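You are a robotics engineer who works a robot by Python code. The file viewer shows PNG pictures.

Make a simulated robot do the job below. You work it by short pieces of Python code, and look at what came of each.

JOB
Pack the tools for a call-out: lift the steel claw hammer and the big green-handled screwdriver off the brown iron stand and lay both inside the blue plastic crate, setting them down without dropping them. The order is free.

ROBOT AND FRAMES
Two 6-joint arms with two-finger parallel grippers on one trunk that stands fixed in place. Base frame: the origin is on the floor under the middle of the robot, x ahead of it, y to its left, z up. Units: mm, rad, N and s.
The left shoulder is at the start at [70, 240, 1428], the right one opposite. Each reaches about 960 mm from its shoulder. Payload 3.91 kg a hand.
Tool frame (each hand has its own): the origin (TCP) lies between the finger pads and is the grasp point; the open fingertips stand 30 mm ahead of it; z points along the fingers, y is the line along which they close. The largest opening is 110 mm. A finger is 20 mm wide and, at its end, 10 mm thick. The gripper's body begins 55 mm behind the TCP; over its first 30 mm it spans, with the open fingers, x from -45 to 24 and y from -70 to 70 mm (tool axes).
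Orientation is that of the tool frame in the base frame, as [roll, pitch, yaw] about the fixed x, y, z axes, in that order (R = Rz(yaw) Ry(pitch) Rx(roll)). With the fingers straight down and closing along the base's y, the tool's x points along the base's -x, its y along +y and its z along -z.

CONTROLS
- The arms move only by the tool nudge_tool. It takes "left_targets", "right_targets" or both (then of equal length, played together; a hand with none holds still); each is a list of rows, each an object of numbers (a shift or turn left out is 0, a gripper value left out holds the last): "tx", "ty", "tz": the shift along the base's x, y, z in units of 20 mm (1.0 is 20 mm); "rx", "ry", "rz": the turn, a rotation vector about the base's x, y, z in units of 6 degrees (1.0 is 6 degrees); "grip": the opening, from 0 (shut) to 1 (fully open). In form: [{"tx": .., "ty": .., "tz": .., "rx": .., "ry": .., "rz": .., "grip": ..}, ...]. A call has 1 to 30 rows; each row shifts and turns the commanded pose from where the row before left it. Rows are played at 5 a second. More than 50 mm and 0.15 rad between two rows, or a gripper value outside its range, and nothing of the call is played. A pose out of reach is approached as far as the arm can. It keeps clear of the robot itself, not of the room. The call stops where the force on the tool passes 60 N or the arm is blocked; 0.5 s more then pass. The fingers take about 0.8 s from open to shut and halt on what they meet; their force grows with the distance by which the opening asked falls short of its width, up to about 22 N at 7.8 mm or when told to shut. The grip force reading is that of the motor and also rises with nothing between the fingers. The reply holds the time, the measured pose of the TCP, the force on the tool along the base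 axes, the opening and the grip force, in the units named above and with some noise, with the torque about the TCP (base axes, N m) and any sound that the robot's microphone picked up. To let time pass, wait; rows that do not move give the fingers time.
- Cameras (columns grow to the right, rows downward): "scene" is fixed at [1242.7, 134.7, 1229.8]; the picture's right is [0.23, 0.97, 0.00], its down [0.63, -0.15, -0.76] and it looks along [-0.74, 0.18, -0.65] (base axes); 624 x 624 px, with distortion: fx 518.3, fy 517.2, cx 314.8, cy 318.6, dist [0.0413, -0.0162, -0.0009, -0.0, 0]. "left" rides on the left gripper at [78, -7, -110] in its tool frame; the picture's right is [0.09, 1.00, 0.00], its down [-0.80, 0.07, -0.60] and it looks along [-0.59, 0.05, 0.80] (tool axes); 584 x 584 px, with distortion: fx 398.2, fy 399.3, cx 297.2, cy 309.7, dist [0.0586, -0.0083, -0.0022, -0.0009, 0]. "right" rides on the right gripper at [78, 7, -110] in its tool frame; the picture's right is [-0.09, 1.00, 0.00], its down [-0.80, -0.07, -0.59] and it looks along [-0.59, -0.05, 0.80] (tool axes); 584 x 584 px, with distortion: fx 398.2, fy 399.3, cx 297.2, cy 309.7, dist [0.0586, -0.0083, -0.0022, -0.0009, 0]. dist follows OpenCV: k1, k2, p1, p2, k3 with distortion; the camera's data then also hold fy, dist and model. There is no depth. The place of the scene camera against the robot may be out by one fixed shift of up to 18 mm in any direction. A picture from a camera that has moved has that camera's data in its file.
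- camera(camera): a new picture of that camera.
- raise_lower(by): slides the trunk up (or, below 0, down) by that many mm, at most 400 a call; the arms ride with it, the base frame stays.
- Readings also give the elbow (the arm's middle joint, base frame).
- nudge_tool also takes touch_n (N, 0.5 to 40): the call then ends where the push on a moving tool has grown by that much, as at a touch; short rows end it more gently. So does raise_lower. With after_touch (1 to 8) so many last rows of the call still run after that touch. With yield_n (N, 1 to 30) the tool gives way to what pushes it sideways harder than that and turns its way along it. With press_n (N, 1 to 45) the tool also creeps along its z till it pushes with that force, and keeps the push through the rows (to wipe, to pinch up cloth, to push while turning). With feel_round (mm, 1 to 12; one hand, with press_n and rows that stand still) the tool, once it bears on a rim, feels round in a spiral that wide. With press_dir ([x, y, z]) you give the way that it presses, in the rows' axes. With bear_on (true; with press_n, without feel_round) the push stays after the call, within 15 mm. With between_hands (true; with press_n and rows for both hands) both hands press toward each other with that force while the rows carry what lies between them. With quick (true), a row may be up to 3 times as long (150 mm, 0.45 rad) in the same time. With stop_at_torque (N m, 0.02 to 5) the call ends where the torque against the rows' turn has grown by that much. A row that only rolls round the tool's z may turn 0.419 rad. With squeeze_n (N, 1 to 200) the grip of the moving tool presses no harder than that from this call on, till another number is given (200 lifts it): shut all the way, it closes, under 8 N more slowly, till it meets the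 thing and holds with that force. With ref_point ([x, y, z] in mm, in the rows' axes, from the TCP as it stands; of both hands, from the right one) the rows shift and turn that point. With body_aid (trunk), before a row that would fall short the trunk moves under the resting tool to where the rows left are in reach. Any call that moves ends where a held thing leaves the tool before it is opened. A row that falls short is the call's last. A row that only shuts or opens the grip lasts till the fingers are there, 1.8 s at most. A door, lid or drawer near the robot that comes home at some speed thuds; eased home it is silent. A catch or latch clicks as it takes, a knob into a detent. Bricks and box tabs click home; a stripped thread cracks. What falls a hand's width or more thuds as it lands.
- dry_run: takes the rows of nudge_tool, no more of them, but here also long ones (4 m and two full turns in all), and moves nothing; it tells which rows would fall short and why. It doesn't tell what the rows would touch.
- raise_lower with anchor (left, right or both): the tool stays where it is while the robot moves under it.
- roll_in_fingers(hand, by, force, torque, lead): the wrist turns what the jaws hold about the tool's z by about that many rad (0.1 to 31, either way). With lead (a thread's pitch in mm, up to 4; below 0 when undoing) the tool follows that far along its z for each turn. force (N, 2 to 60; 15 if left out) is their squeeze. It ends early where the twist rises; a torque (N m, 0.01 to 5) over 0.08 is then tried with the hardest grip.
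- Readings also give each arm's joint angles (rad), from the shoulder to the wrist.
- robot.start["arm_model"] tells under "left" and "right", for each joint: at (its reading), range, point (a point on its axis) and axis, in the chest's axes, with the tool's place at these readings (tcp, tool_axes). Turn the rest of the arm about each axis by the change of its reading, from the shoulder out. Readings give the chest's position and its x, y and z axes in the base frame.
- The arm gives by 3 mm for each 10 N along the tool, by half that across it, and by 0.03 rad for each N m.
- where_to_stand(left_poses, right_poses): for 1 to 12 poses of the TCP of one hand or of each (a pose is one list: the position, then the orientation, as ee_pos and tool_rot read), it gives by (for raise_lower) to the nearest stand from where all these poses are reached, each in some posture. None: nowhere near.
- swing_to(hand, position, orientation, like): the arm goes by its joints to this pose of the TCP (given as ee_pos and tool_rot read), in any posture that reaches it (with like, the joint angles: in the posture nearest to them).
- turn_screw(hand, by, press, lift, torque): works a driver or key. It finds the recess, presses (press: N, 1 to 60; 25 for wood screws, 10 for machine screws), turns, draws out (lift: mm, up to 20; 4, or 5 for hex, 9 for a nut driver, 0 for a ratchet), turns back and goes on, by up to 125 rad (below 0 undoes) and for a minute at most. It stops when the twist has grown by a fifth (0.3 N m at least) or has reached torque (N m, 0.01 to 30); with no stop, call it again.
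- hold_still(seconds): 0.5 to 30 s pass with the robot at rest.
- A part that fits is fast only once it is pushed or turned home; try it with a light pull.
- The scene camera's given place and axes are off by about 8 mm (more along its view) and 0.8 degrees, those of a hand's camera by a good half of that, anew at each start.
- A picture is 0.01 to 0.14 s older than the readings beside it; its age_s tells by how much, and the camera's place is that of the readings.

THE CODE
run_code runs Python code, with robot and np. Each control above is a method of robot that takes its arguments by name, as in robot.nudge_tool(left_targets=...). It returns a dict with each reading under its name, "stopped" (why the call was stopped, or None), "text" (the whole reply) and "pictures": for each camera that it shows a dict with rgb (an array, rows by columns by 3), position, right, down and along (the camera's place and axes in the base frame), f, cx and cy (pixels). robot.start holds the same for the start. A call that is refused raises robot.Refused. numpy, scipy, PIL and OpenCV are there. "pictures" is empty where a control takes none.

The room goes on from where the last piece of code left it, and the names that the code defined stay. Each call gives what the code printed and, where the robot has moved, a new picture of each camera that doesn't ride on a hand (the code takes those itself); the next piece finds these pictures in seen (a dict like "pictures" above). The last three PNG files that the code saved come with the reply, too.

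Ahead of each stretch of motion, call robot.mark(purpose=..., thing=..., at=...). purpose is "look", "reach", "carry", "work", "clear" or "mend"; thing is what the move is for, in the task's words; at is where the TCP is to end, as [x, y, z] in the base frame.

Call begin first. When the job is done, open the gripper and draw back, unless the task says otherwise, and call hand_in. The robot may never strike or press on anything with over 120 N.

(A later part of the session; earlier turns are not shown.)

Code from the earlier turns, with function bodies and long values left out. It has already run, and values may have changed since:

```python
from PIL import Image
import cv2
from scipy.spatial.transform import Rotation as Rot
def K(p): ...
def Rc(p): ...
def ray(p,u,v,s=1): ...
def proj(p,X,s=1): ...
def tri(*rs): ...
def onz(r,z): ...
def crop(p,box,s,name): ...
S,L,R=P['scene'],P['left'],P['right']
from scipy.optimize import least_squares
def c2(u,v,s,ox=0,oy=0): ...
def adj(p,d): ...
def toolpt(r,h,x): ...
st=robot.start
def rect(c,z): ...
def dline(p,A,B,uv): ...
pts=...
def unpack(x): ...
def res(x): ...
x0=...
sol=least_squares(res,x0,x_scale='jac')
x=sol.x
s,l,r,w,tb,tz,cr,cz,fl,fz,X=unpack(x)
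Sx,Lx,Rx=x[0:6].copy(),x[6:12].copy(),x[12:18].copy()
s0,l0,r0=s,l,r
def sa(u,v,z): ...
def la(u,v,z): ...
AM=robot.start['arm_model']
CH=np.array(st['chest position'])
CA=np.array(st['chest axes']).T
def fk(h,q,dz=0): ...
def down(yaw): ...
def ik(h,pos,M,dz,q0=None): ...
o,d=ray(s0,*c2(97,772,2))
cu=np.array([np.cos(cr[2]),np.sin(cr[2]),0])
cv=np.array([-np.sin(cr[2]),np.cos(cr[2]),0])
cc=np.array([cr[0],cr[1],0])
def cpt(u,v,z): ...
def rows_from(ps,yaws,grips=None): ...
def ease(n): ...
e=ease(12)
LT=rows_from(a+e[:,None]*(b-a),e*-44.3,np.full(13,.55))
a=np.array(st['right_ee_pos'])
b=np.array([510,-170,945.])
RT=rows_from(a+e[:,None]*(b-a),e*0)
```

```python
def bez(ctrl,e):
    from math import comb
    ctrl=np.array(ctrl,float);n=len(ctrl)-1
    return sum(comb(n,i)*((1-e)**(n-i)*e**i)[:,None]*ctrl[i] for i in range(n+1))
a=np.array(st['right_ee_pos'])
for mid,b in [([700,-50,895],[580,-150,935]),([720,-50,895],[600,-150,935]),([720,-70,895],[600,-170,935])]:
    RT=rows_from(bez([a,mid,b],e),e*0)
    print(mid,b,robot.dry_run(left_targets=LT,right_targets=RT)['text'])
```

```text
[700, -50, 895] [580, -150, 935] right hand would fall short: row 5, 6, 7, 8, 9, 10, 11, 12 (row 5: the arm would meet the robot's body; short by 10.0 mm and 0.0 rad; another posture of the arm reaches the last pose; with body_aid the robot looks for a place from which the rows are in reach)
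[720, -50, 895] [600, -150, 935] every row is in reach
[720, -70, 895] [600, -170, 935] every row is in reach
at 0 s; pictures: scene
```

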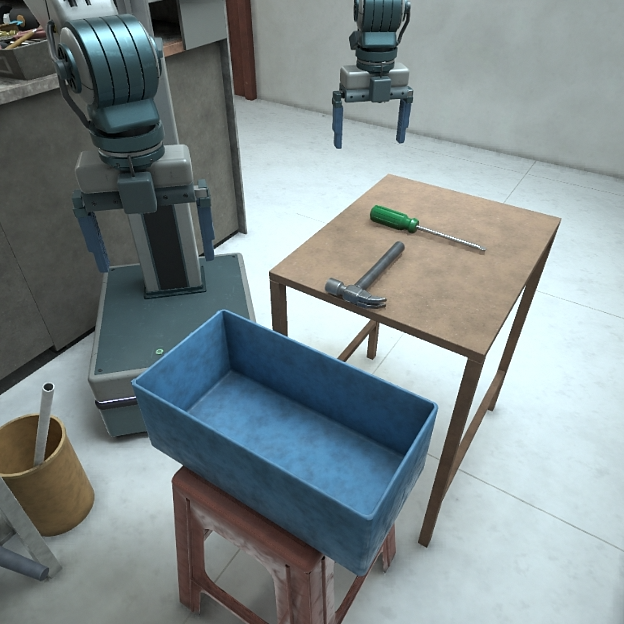

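```python
def show(r):
    print(r['text'])
def snap(c,name=None,s=2):
    p=robot.camera(camera=c)['pictures'][c]
    Image.fromarray(p['rgb']).resize((p['rgb'].shape[1]*s,p['rgb'].shape[0]*s),Image.LANCZOS).save((name or c)+'.png');return p
robot.mark(purpose='reach',thing='steel claw hammer',at=[517,387,672])
r1=robot.nudge_tool(left_targets=LT,right_targets=RT);show(r1)
L1=snap('left');R1=snap('right');S1=snap('scene')
```

```text
time_s: 3.8
left_ee_pos: [515.4, 386.5, 866.1]
left_tool_rot: [3.139, -0.003, 2.371]
left_wrist_force: [0.7, 0.1, 0.5]
left_wrist_torque: [-0.01, 0.02, -0.05]
left_gripper_width: 60.7
left_grasp_force: 0.0
left_joint angles: [0.162, 0.321, 0.0, 1.491, 0.314, -1.656, -0.798]
left_elbow: [152.7, 370.8, 1045.3]
right_ee_pos: [595.9, -171.2, 937.2]
right_tool_rot: [-3.14, -0.003, -3.141]
right_wrist_force: [0.4, -0.3, 0.1]
right_wrist_torque: [-0.04, -0.01, 0.0]
right_gripper_width: 110.1
right_grasp_force: 0.0
right_joint angles: [0.384, -0.145, 0.0, 1.438, -0.14, -1.824, 0.019]
right_elbow: [238.8, -179.0, 1061.1]
left joints allow a turn about the tool's z of: [2.094, -3.665]
right joints allow a turn about the tool's z of: [2.967, -2.967]
trunk travel left (down, up): [-923.0, 17.0]
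chest position: [3.6, 1.7, 1427.1]
chest axes: [[1.0, 0.0, -0.0027], [0.0, 1.0, -0.0009], [0.0027, 0.0009, 1.0]]
at 4 s; pictures: scene, left.png, right.png, scene.png
```

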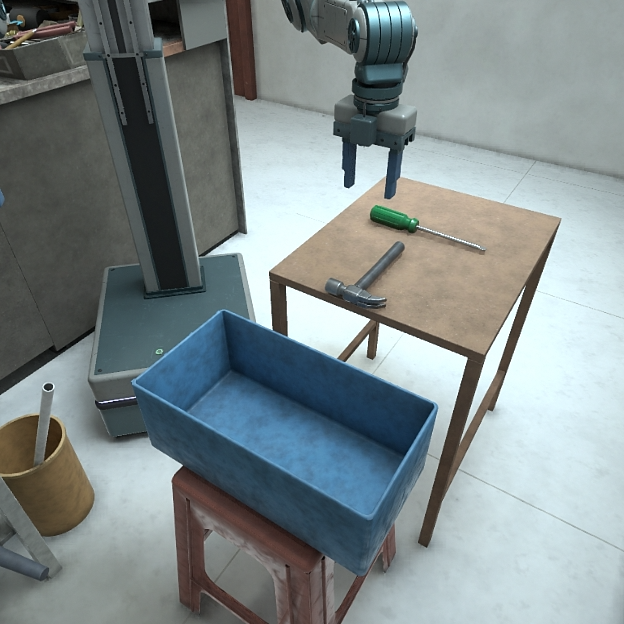

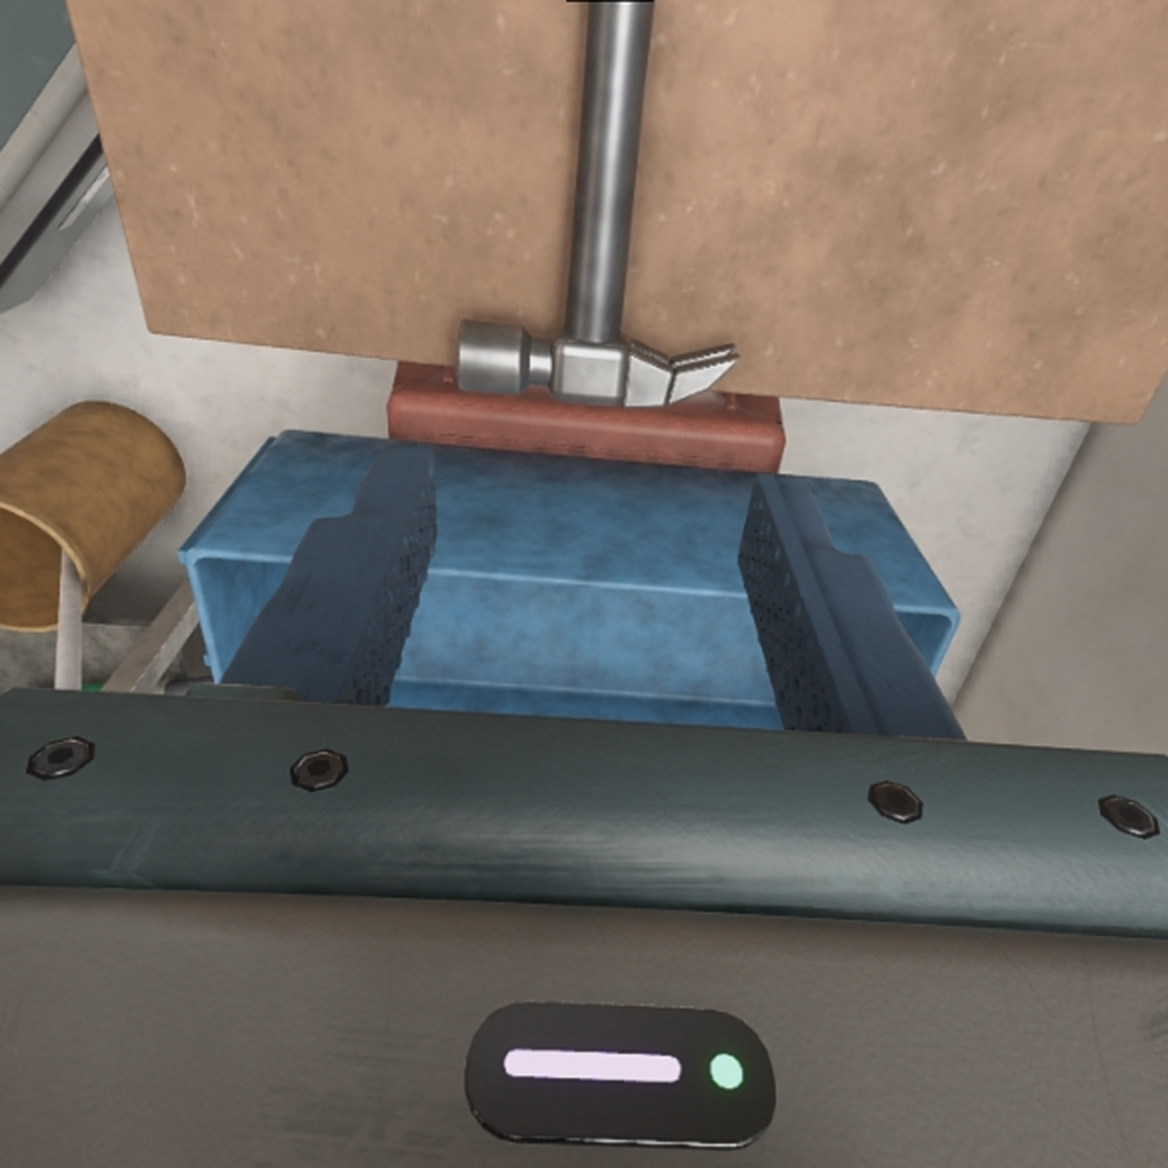

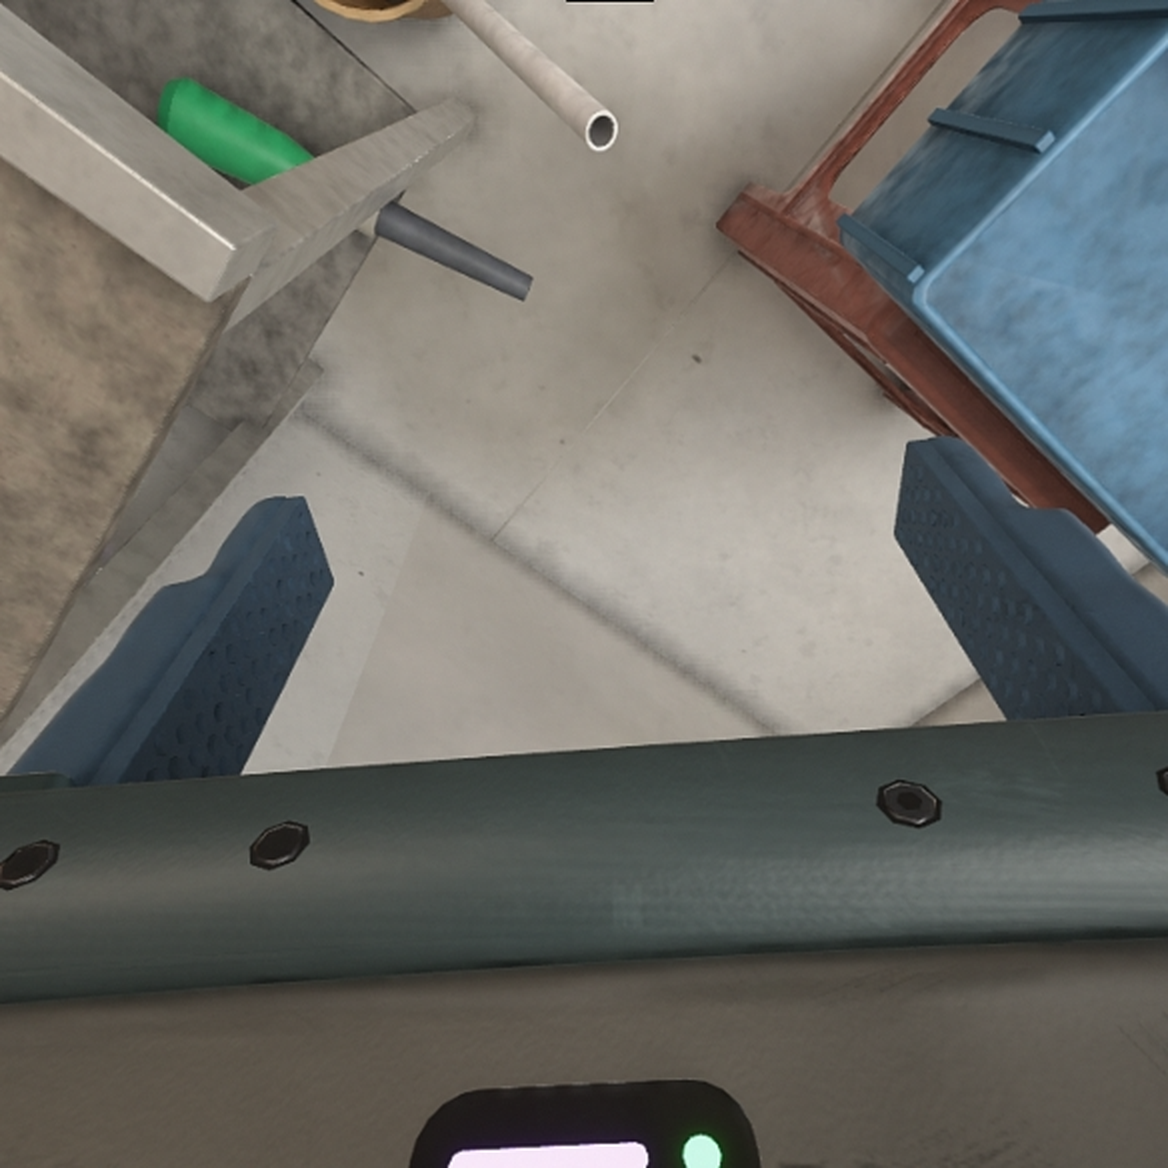

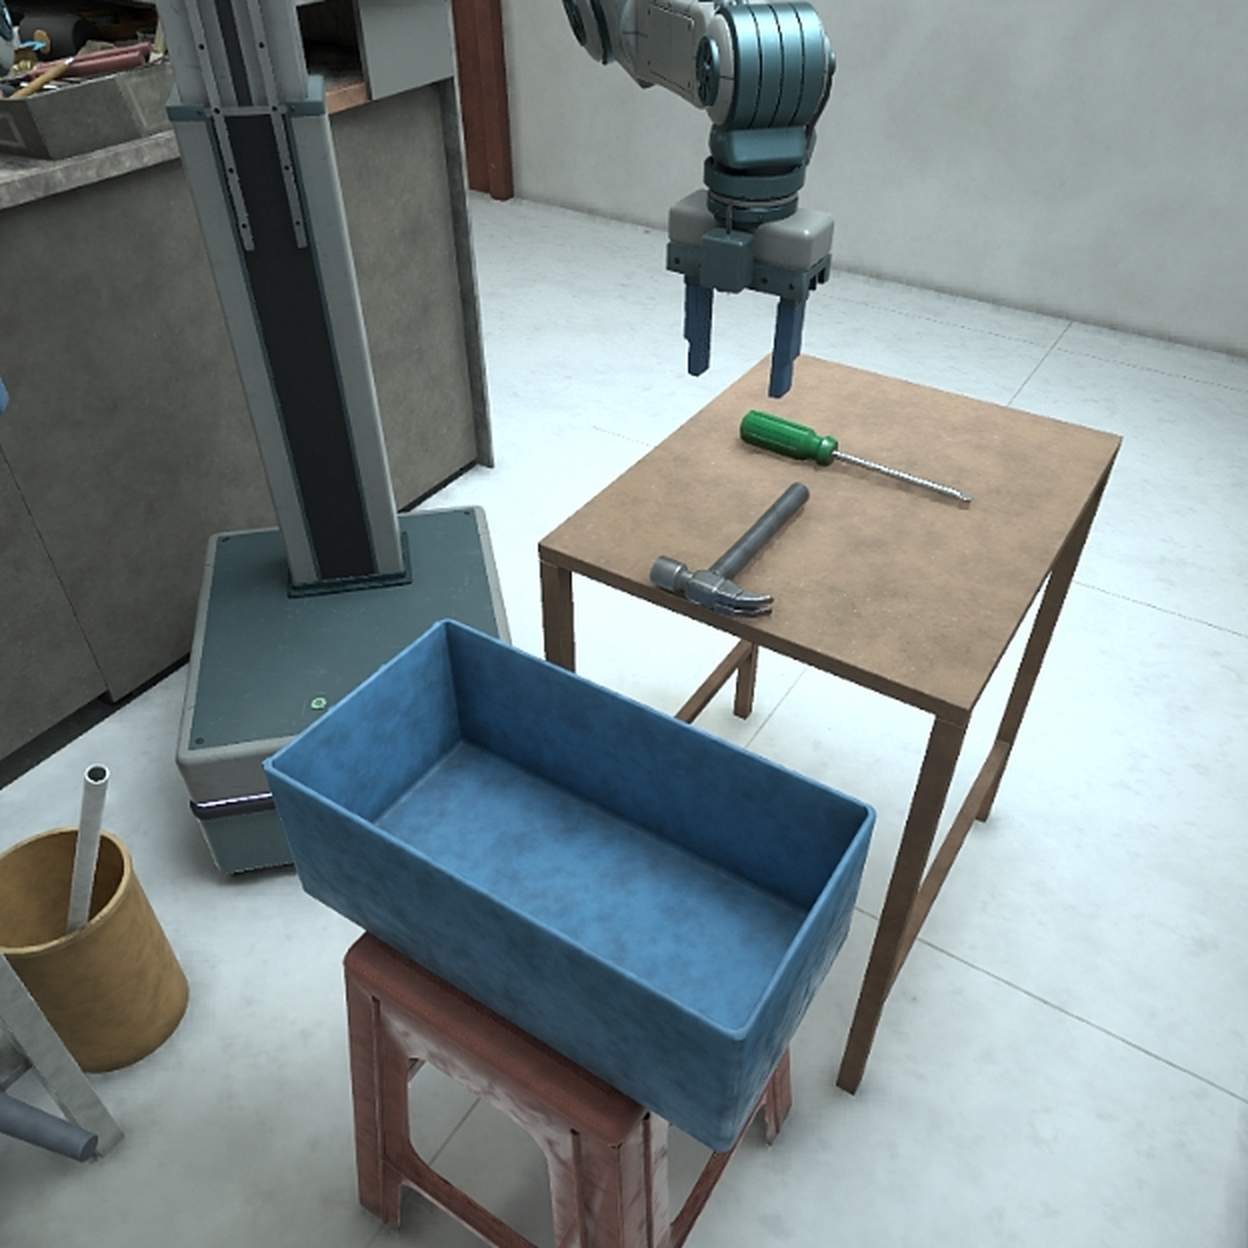

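```python
l1=adj(L1,Lx);rr=adj(R1,Rx)
print('pipe',tri(ray(s0,*c2(97,772,2)),ray(rr,*c2(601,130,2))))
print('cart foot',onz(ray(rr,*c2(470,115,2)),0),tri(ray(s0,*c2(120,1140,2)),ray(rr,*c2(470,115,2))))
print('cart corner',[onz(ray(rr,*c2(236,249,2)),z) for z in (500,600,700,750,800)])
print('cart edge',[onz(ray(rr,*c2(5,715,2)),z) for z in (500,600,700,750)])
print('crate c0',tri(ray(s0,*c2(268,768,2)),ray(rr,*c2(922,298,2)),ray(r0,*c2(388,143,2))))
print('crate c3',tri(ray(s0,*c2(446,622,2)),ray(l1,*c2(192,555,2))),'c2',tri(ray(s0,*c2(872,809,2)),ray(l1,*c2(955,612,2))))
print('table',tri(ray(s0,*c2(539,544,2)),ray(l1,*c2(148,332,2))),tri(ray(s0,*c2(969,712,2)),ray(l1,*c2(1138,423,2))))
for q in [(589,5),(653,5),(567,330),(621,335),(460,355),(735,350)]: print(q,onz(ray(l1,*c2(*q,2)),654))
print('head',onz(ray(l1,*c2(591,375,2)),667))
```

```text
pipe (array([ 565.8, -165. ,  562.6]), [1.8, 1.8])
cart foot [ 592.4 -307.6    0. ] (array([ 590.5, -303.1,   11.7]), [3.0, 3.0])
cart corner [array([ 614.5, -396.2,  500. ]), array([ 597.5, -353.7,  600. ]), array([ 580.4, -311.2,  700. ]), array([ 571.9, -290. ,  750. ]), array([ 563.4, -268.7,  800. ])]
cart edge [array([ 971.4, -735.7,  500. ]), array([ 888.3, -630.4,  600. ]), array([ 805.2, -525. ,  700. ]), array([ 763.7, -472.4,  750. ])]
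crate c0 (array([648. , -12.7, 619.5]), [0.8, 1.0, 1.2])
crate c3 (array([496.3, 133.5, 618.9]), [1.1, 1.1]) c2 (array([781.5, 423.6, 618.1]), [0.5, 0.5])
table (array([422.1, 229.5, 639.8]), [1.7, 1.7]) (array([718.4, 527.9, 636.5]), [0.7, 0.7])
(589, 5) [453.6 432.8 654. ]
(653, 5) [466.4 448.4 654. ]
(567, 330) [523.4 364.1 654. ]
(621, 335) [538.3 379.3 654. ]
(460, 355) [503.8 324.5 654. ]
(735, 350) [571.8 410.9 654. ]
head [539.5 363.1 667. ]
at 4 s; pictures: none, as the robot has not moved
```

```python
robot.mark(purpose='reach',thing='steel claw hammer',at=[512,390,672])
r2=robot.raise_lower(by=-150);show(r2)
L2=snap('left');R2=snap('right')
```

```text
time_s: 6.3
left_ee_pos: [514.7, 386.5, 717.2]
left_tool_rot: [3.139, -0.003, 2.371]
left_wrist_force: [0.4, 0.0, 0.5]
left_wrist_torque: [0.0, -0.02, 0.02]
left_gripper_width: 60.7
left_grasp_force: 0.0
left_joint angles: [0.162, 0.323, 0.0, 1.492, 0.314, -1.658, -0.796]
left_elbow: [152.4, 369.5, 895.8]
right_ee_pos: [595.9, -172.0, 788.9]
right_tool_rot: [-3.14, -0.003, -3.141]
right_wrist_force: [0.7, -0.7, 0.2]
right_wrist_torque: [-0.02, 0.01, 0.0]
right_gripper_width: 110.1
right_grasp_force: 0.1
right_joint angles: [0.384, -0.145, 0.0, 1.44, -0.14, -1.826, 0.019]
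right_elbow: [237.6, -179.9, 908.1]
trunk travel left (down, up): [-773.0, 167.0]
chest position: [3.4, 1.3, 1276.9]
chest axes: [[1.0, 0.0, -0.0025], [0.0, 1.0, -0.0008], [0.0025, 0.0008, 1.0]]
at 6 s; pictures: scene, left.png, right.png
```

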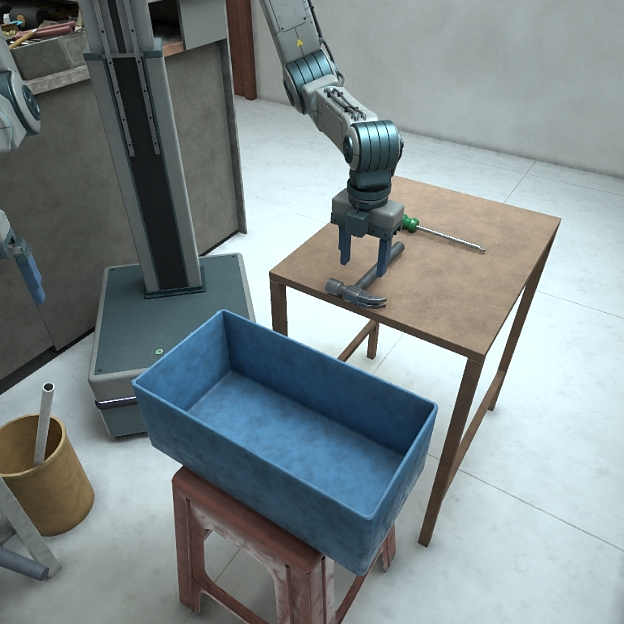

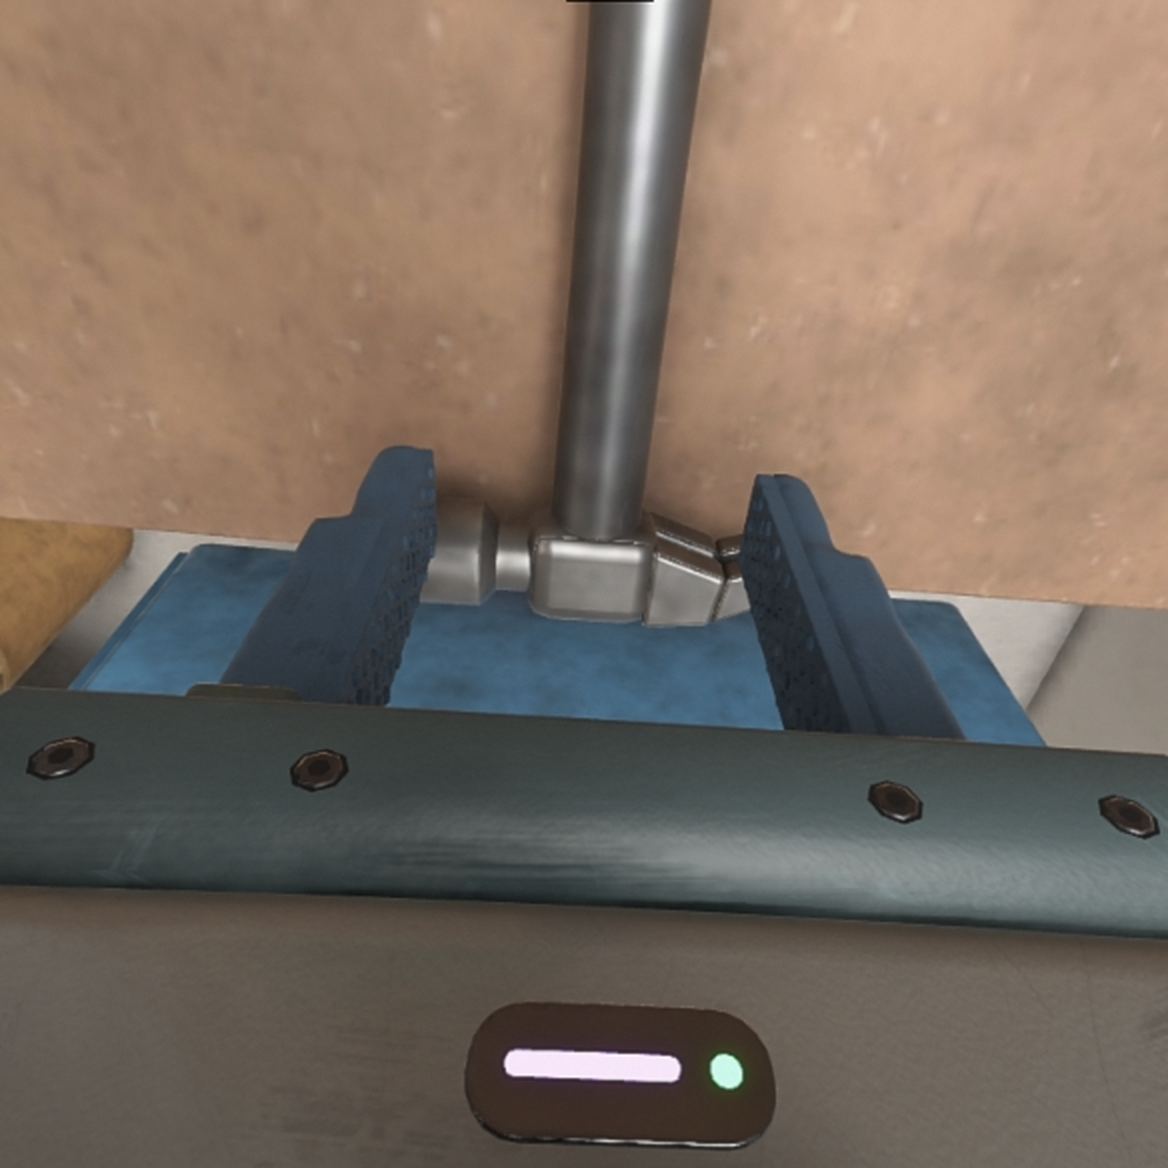

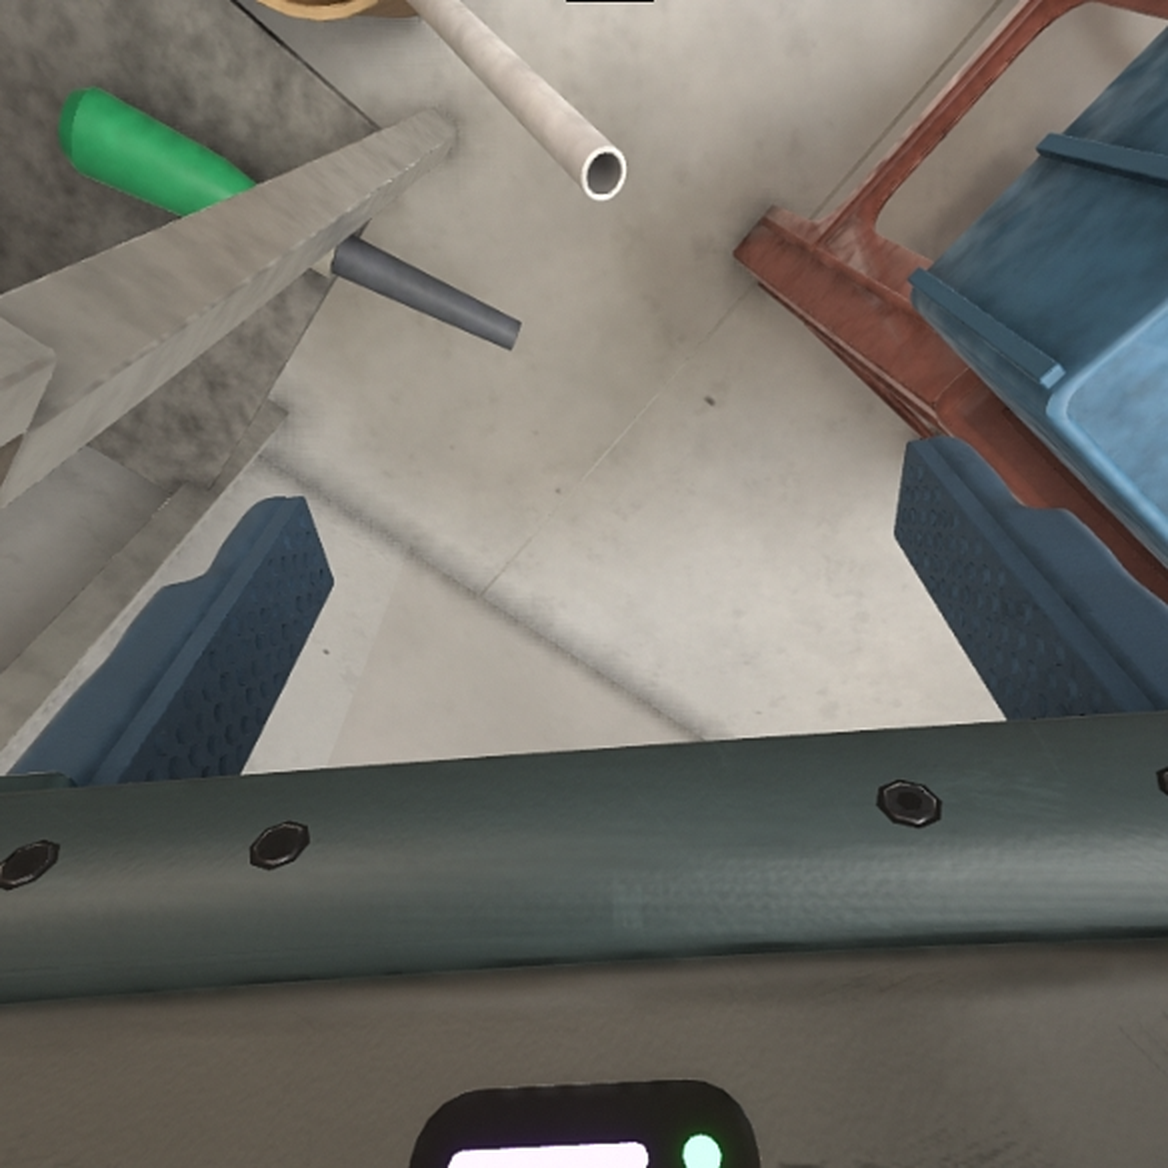

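```python
l2=adj(L2,Lx);rr2=adj(R2,Rx)
for q in [(589,5),(711,5),(556,500),(646,505)]: print(q,onz(ray(l2,*c2(*q,2)),654))
print('head',tri(ray(l2,*c2(592,581,2)),ray(l1,*c2(591,375,2))))
print('claw joint',tri(ray(l2,*c2(724,573,2)),ray(l1,*c2(672,370,2))))
print('cart corner',tri(ray(rr2,*c2(55,353,2)),ray(rr,*c2(275,225,2))))
# table height by texture
def ortho(p,z,xs,ys):
    X,Y=np.meshgrid(xs,ys);uv=proj(p,np.c_[X.ravel(),Y.ravel(),np.full(X.size,z)]).astype(np.float32)
    g=cv2.cvtColor(p['rgb'],cv2.COLOR_RGB2GRAY).astype(np.float32)
    im=cv2.remap(g,uv[:,0].reshape(X.shape),uv[:,1].reshape(X.shape),cv2.INTER_LINEAR)
    return cv2.GaussianBlur(im,(0,0),1)-cv2.GaussianBlur(im,(0,0),6)
for xs,ys in [(np.arange(420,475.),np.arange(320,375.)),(np.arange(520,575.),np.arange(450,505.))]:
  for pa,pb in [(l1,l2),(l0,l2),(l0,l1)]:
    cs=[(np.corrcoef(ortho(pa,z,xs,ys).ravel(),ortho(pb,z,xs,ys).ravel())[0,1],z) for z in range(625,655)]
    print(max(cs))
```

```text
(589, 5) [455.2 433.2 654. ]
(711, 5) [468.3 449.1 654. ]
(556, 500) [521.2 368.2 654. ]
(646, 505) [536.2 384.2 654. ]
head (array([542. , 361.7, 659. ]), [0.5, 0.5])
claw joint (array([560.7, 388.6, 659.8]), [0.9, 0.9])
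cart corner (array([ 571.5, -290.3,  709.1]), [0.7, 0.7])
(np.float64(0.7469785460518861), 629)
(np.float64(0.7373302403407251), 640)
(np.float64(0.535506409821617), 641)
(np.float64(0.4834463225362208), 631)
(np.float64(0.21839189175381404), 633)
(np.float64(0.2427343045948794), 639)
at 6 s; pictures: none, as the robot has not moved
```

```python
xs=np.arange(200,720.);ys=np.arange(220,720.)
views=[L,L1,L2];va=[l0,l1,l2]
O=[ortho(p,636,xs,ys) for p in va]
def tmask(p):
    X,Y=np.meshgrid(xs,ys);W=np.c_[X.ravel(),Y.ravel(),np.full(X.size,636)];uv=proj(p,W).astype(np.float32)
    c=(W-p['position'])@Rc(p);ok=(np.hypot(c[:,0],c[:,1])<1.2*c[:,2]).reshape(X.shape)
    im=p['rgb'].astype(int);m=((im[...,0]-im[...,2]>35)&(im[...,0]>135)&(im[...,2]>85)).astype(np.uint8)
    m=cv2.remap(m,uv[:,0].reshape(X.shape),uv[:,1].reshape(X.shape),cv2.INTER_NEAREST)*ok
    return cv2.erode(m.astype(np.uint8),np.ones((45,45),np.uint8),borderValue=0)
Ms=[tmask(p) for p in va];mt=[]
for a,b in [(0,1),(0,2),(1,2)]:
    for i in range(30,len(ys)-30,18):
        for j in range(30,len(xs)-30,18):
            if Ms[a][i,j] and Ms[b][i,j]:
                c=cv2.matchTemplate(O[b][i-24:i+25,j-24:j+25],O[a][i-16:i+17,j-16:j+17],cv2.TM_CCOEFF_NORMED)
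                k=np.unravel_index(c.argmax(),c.shape)
                if c.max()>.7 and 0<k[0]<16 and 0<k[1]<16:
                    sp=lambda m,o,p:(m-p)/(2*(m-2*o+p))
                    dy=k[0]-8+sp(*c[k[0]-1:k[0]+2,k[1]]);dx=k[1]-8+sp(*c[k[0],k[1]-1:k[1]+2])
                    mt.append((a,b,proj(va[a],[xs[j],ys[i],636])[0],proj(va[b],[xs[j]+dx,ys[i]+dy,636])[0]))
for ab in [(0,1),(0,2),(1,2)]:
    zs=[tri(ray(va[a],*p),ray(va[b],*q))[0][2] for a,b,p,q in mt if (a,b)==ab];print(ab,len(zs),np.median(zs),np.std(zs))
def res2(y):
    vs=[adj(adj(v,y[:6]),y[6+6*i:12+6*i]) for i,v in enumerate(views)];e=list(y[:3]/4)+list(y[3:6]/.4)
    for i in range(3): e+=list(y[6+6*i:9+6*i]/.7)+list(y[9+6*i:12+6*i]/.12)
    lm=adj(L,y[:6])
    for q,t in zip([(299,439),(313,528),(882,484),(855,568)],[[9.3,-55,30],[-9.3,-55,30],[9.3,55,30],[-9.3,55,30]]): e+=list((proj(lm,toolpt(st,'left',t))[0]-c2(*q,2))/2)
    for a,b,p,q in mt: e+=list((onz(ray(vs[a],*p),y[24])-onz(ray(vs[b],*q),y[24]))[:2]/.3)
    return np.array(e)
so=least_squares(res2,np.r_[Lx,np.zeros(18),636],loss='soft_l1');print(np.round(so.x,2).tolist(),so.cost,np.sqrt(np.diag(np.linalg.inv(so.jac.T@so.jac)))[-1])
```

```text
(0, 1) 6 642.5606935060384 0.6124842393692508
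(0, 2) 3 641.7841641602945 0.8218701842245256
(1, 2) 13 642.395517761807 6.476137711051434
[-0.02, 2.55, 3.24, 0.25, 0.03, 0.34, -0.33, -0.14, 0.11, 0.05, -0.06, 0.01, 0.53, 0.21, -0.0, -0.03, 0.03, 0.12, -0.18, -0.26, -0.25, 0.03, 0.02, -0.06, 637.93] 5.472759677756944 1.7330903992433542
at 6 s; pictures: none, as the robot has not moved
```

```python
a=np.array(r2['left_ee_pos']);b=np.array([513.8,390.3,671.5]);e=ease(5)
rows=rows_from(a+e[:,None]*(b-a),e*0)+[dict(grip=0.0)]
r3=robot.nudge_tool(left_targets=rows);show(r3)
L3=snap('left')
```

```text
time_s: 9.2
left_ee_pos: [513.2, 391.7, 671.5]
left_tool_rot: [-3.137, -0.005, 2.371]
left_wrist_force: [-0.9, 0.8, -0.9]
left_wrist_torque: [-0.01, 0.1, -0.06]
left_gripper_width: 21.8
left_grasp_force: 21.9
left_joint angles: [0.166, 0.302, 0.0, 1.36, 0.297, -1.539, -0.834]
left_elbow: [151.6, 363.7, 895.0]
right_ee_pos: [596.0, -171.7, 788.4]
right_tool_rot: [-3.14, -0.003, -3.141]
right_wrist_force: [0.1, 0.1, -0.2]
right_wrist_torque: [0.02, 0.01, -0.02]
right_gripper_width: 110.1
right_grasp_force: 0.0
right_joint angles: [0.384, -0.145, 0.0, 1.44, -0.14, -1.826, 0.019]
right_elbow: [237.6, -179.9, 908.1]
left joints allow a turn about the tool's z of: [2.094, -3.84]
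trunk travel left (down, up): [-773.0, 167.0]
chest position: [3.5, 1.6, 1276.9]
chest axes: [[1.0, 0.0001, -0.0026], [-0.0001, 1.0, -0.001], [0.0026, 0.001, 1.0]]
at 9 s; pictures: scene, left.png
```

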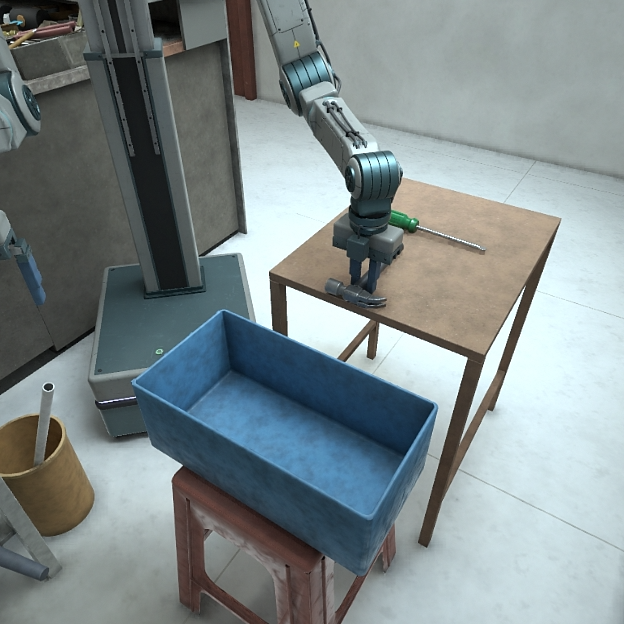

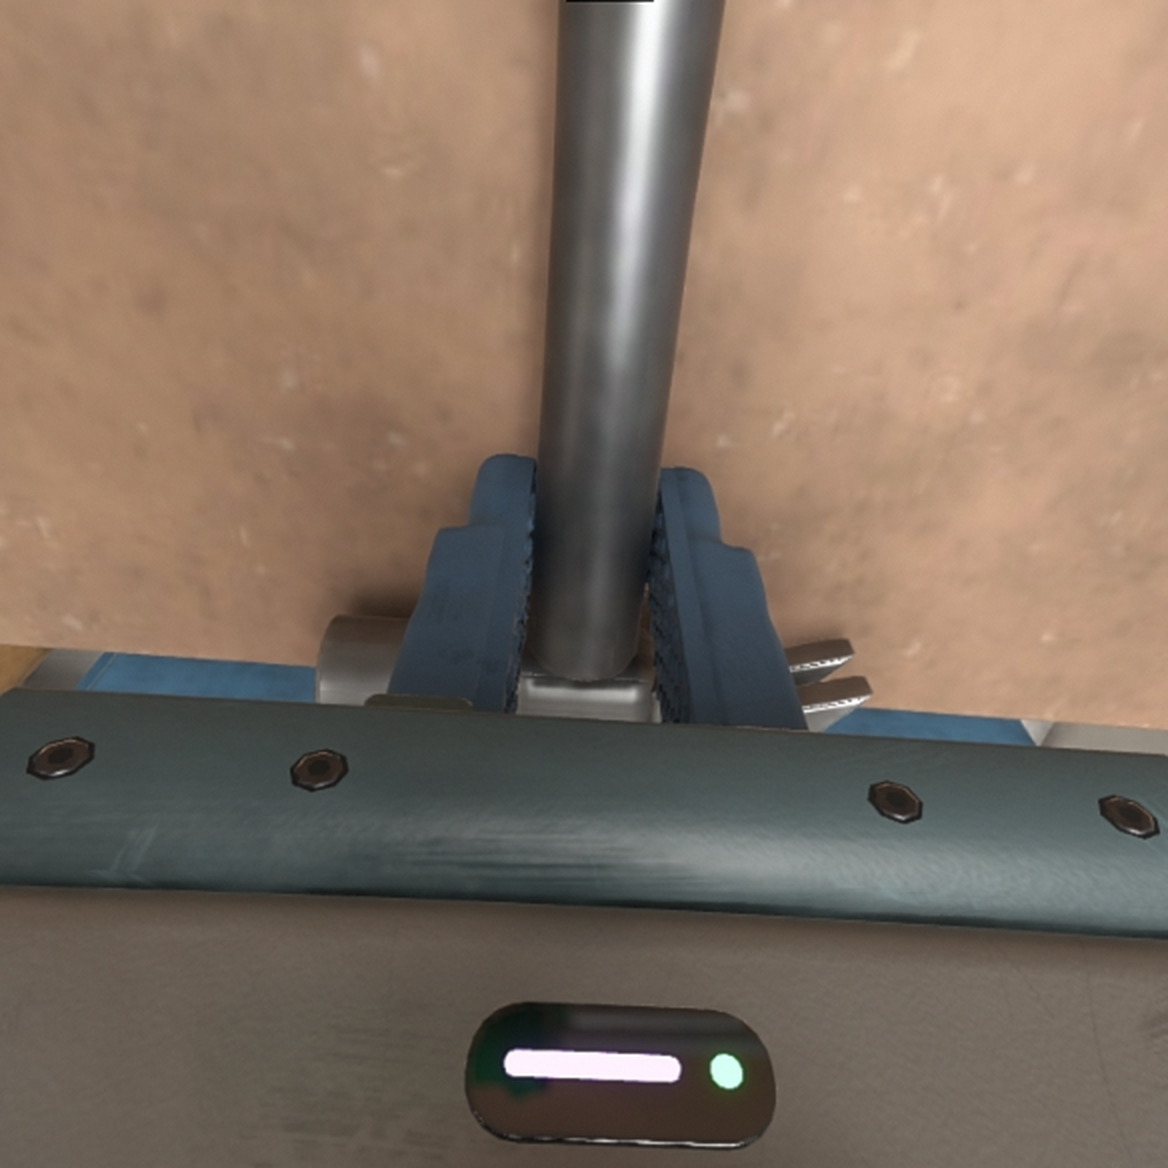

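```python
cc=np.array([715.5,205.2,0])
HP=cpt(60,18,510)
robot.mark(purpose='carry',thing='steel claw hammer',at=HP.round().tolist())
e=ease(4)
r4=robot.nudge_tool(left_targets=rows_from(e[:,None]*np.array([0,0,30.]),e*0));show(r4)
L4=snap('left')
F=np.array([np.r_[q['left_wrist_force'],q['left_wrist_torque']] for q in [r4]])
print(robot.camera(camera='left').keys())
```

```text
time_s: 10.5
left_ee_pos: [513.3, 389.9, 700.9]
left_tool_rot: [-3.139, 0.0, 2.372]
left_wrist_force: [-0.9, 0.5, -5.2]
left_wrist_torque: [-0.07, -0.09, -0.02]
left_gripper_width: 21.8
left_grasp_force: 21.8
left_joint angles: [0.159, 0.321, 0.0, 1.454, 0.318, -1.616, -0.808]
left_elbow: [152.0, 370.1, 897.3]
right_ee_pos: [597.2, -170.6, 787.2]
right_tool_rot: [-3.14, -0.004, -3.141]
right_wrist_force: [1.2, -0.2, 0.7]
right_wrist_torque: [0.03, -0.03, -0.03]
right_gripper_width: 110.1
right_grasp_force: 0.1
right_joint angles: [0.384, -0.145, 0.0, 1.44, -0.14, -1.826, 0.019]
right_elbow: [237.6, -179.9, 908.1]
left joints allow a turn about the tool's z of: [2.094, -3.665]
trunk travel left (down, up): [-773.0, 167.0]
chest position: [4.3, 0.5, 1277.0]
chest axes: [[1.0, 0.0, -0.0033], [0.0, 1.0, -0.0013], [0.0033, 0.0013, 1.0]]
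dict_keys(['stopped', 'text', 'taken', 'pictures'])
at 11 s; pictures: scene, left.png
```

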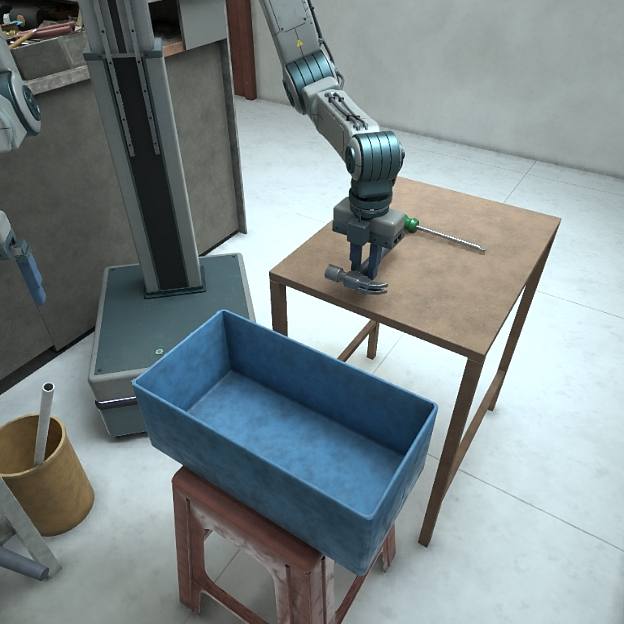

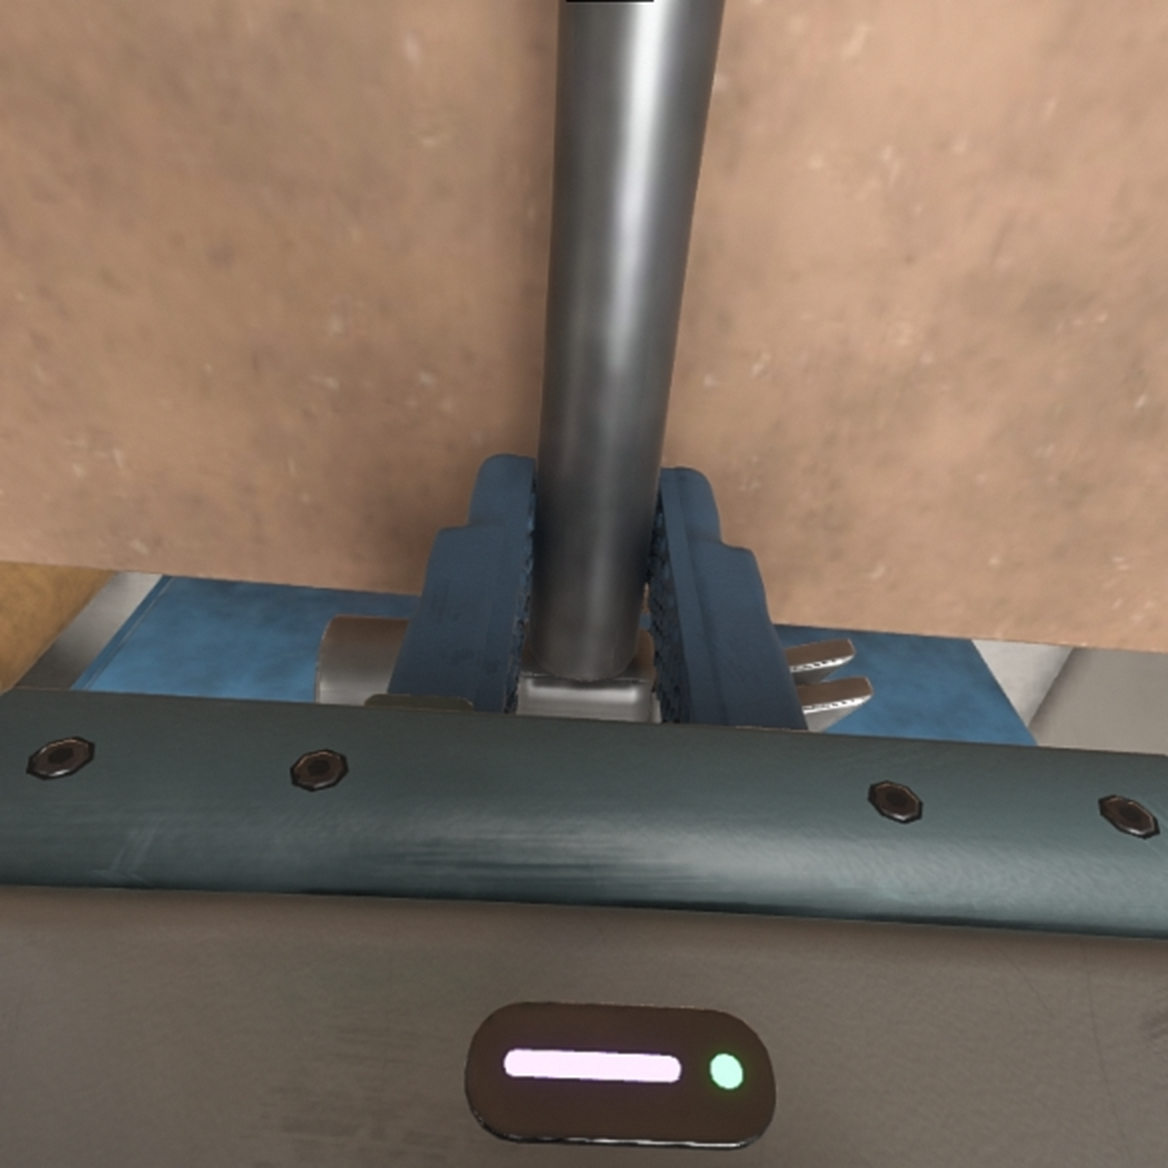

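```python
e=ease(16)
a=np.array(r4['left_ee_pos']);b=np.r_[HP[:2],765]
LT=rows_from(bez([a,a+[50,-25,60],b],e),e*74.1)
a=np.array(r4['right_ee_pos']);b=np.array([710,-150,950.])
RT=rows_from(bez([a,b],e),e*0)
for row,d in zip(RT,np.diff(e)): row['ry']=float(-25*d/6)
d=robot.dry_run(left_targets=LT,right_targets=RT)['text'];print(d)
if 'every row is in reach' in d:
    r5=robot.nudge_tool(left_targets=LT,right_targets=RT);show(r5)
    L5=snap('left');S5=snap('scene')
```

```text
every row is in reach
time_s: 15.0
left_ee_pos: [747.3, 260.1, 765.0]
left_tool_rot: [3.141, -0.002, -2.622]
left_wrist_force: [-0.7, 0.8, -5.2]
left_wrist_torque: [0.08, -0.09, -0.04]
left_gripper_width: 21.8
left_grasp_force: 21.9
left_joint angles: [0.838, 0.03, 0.0, 0.625, 0.019, -1.459, 0.494]
left_elbow: [388.5, 251.1, 1018.0]
right_ee_pos: [709.2, -149.9, 949.8]
right_tool_rot: [3.141, 0.431, 3.14]
right_wrist_force: [0.5, -0.3, 0.4]
right_wrist_torque: [0.02, 0.0, -0.01]
right_gripper_width: 110.1
right_grasp_force: 0.1
right_joint angles: [0.585, -0.202, 0.0, 1.539, -0.201, -1.689, 0.009]
right_elbow: [307.3, -157.5, 952.4]
left joints allow a turn about the tool's z of: [3.491, -2.443]
right joints allow a turn about the tool's z of: [2.967, -2.967]
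trunk travel left (down, up): [-773.0, 167.0]
chest position: [5.5, 1.9, 1277.1]
chest axes: [[1.0, 0.0, -0.0046], [0.0, 1.0, -0.0007], [0.0046, 0.0007, 1.0]]
at 15 s; pictures: scene, left.png, scene.png
```

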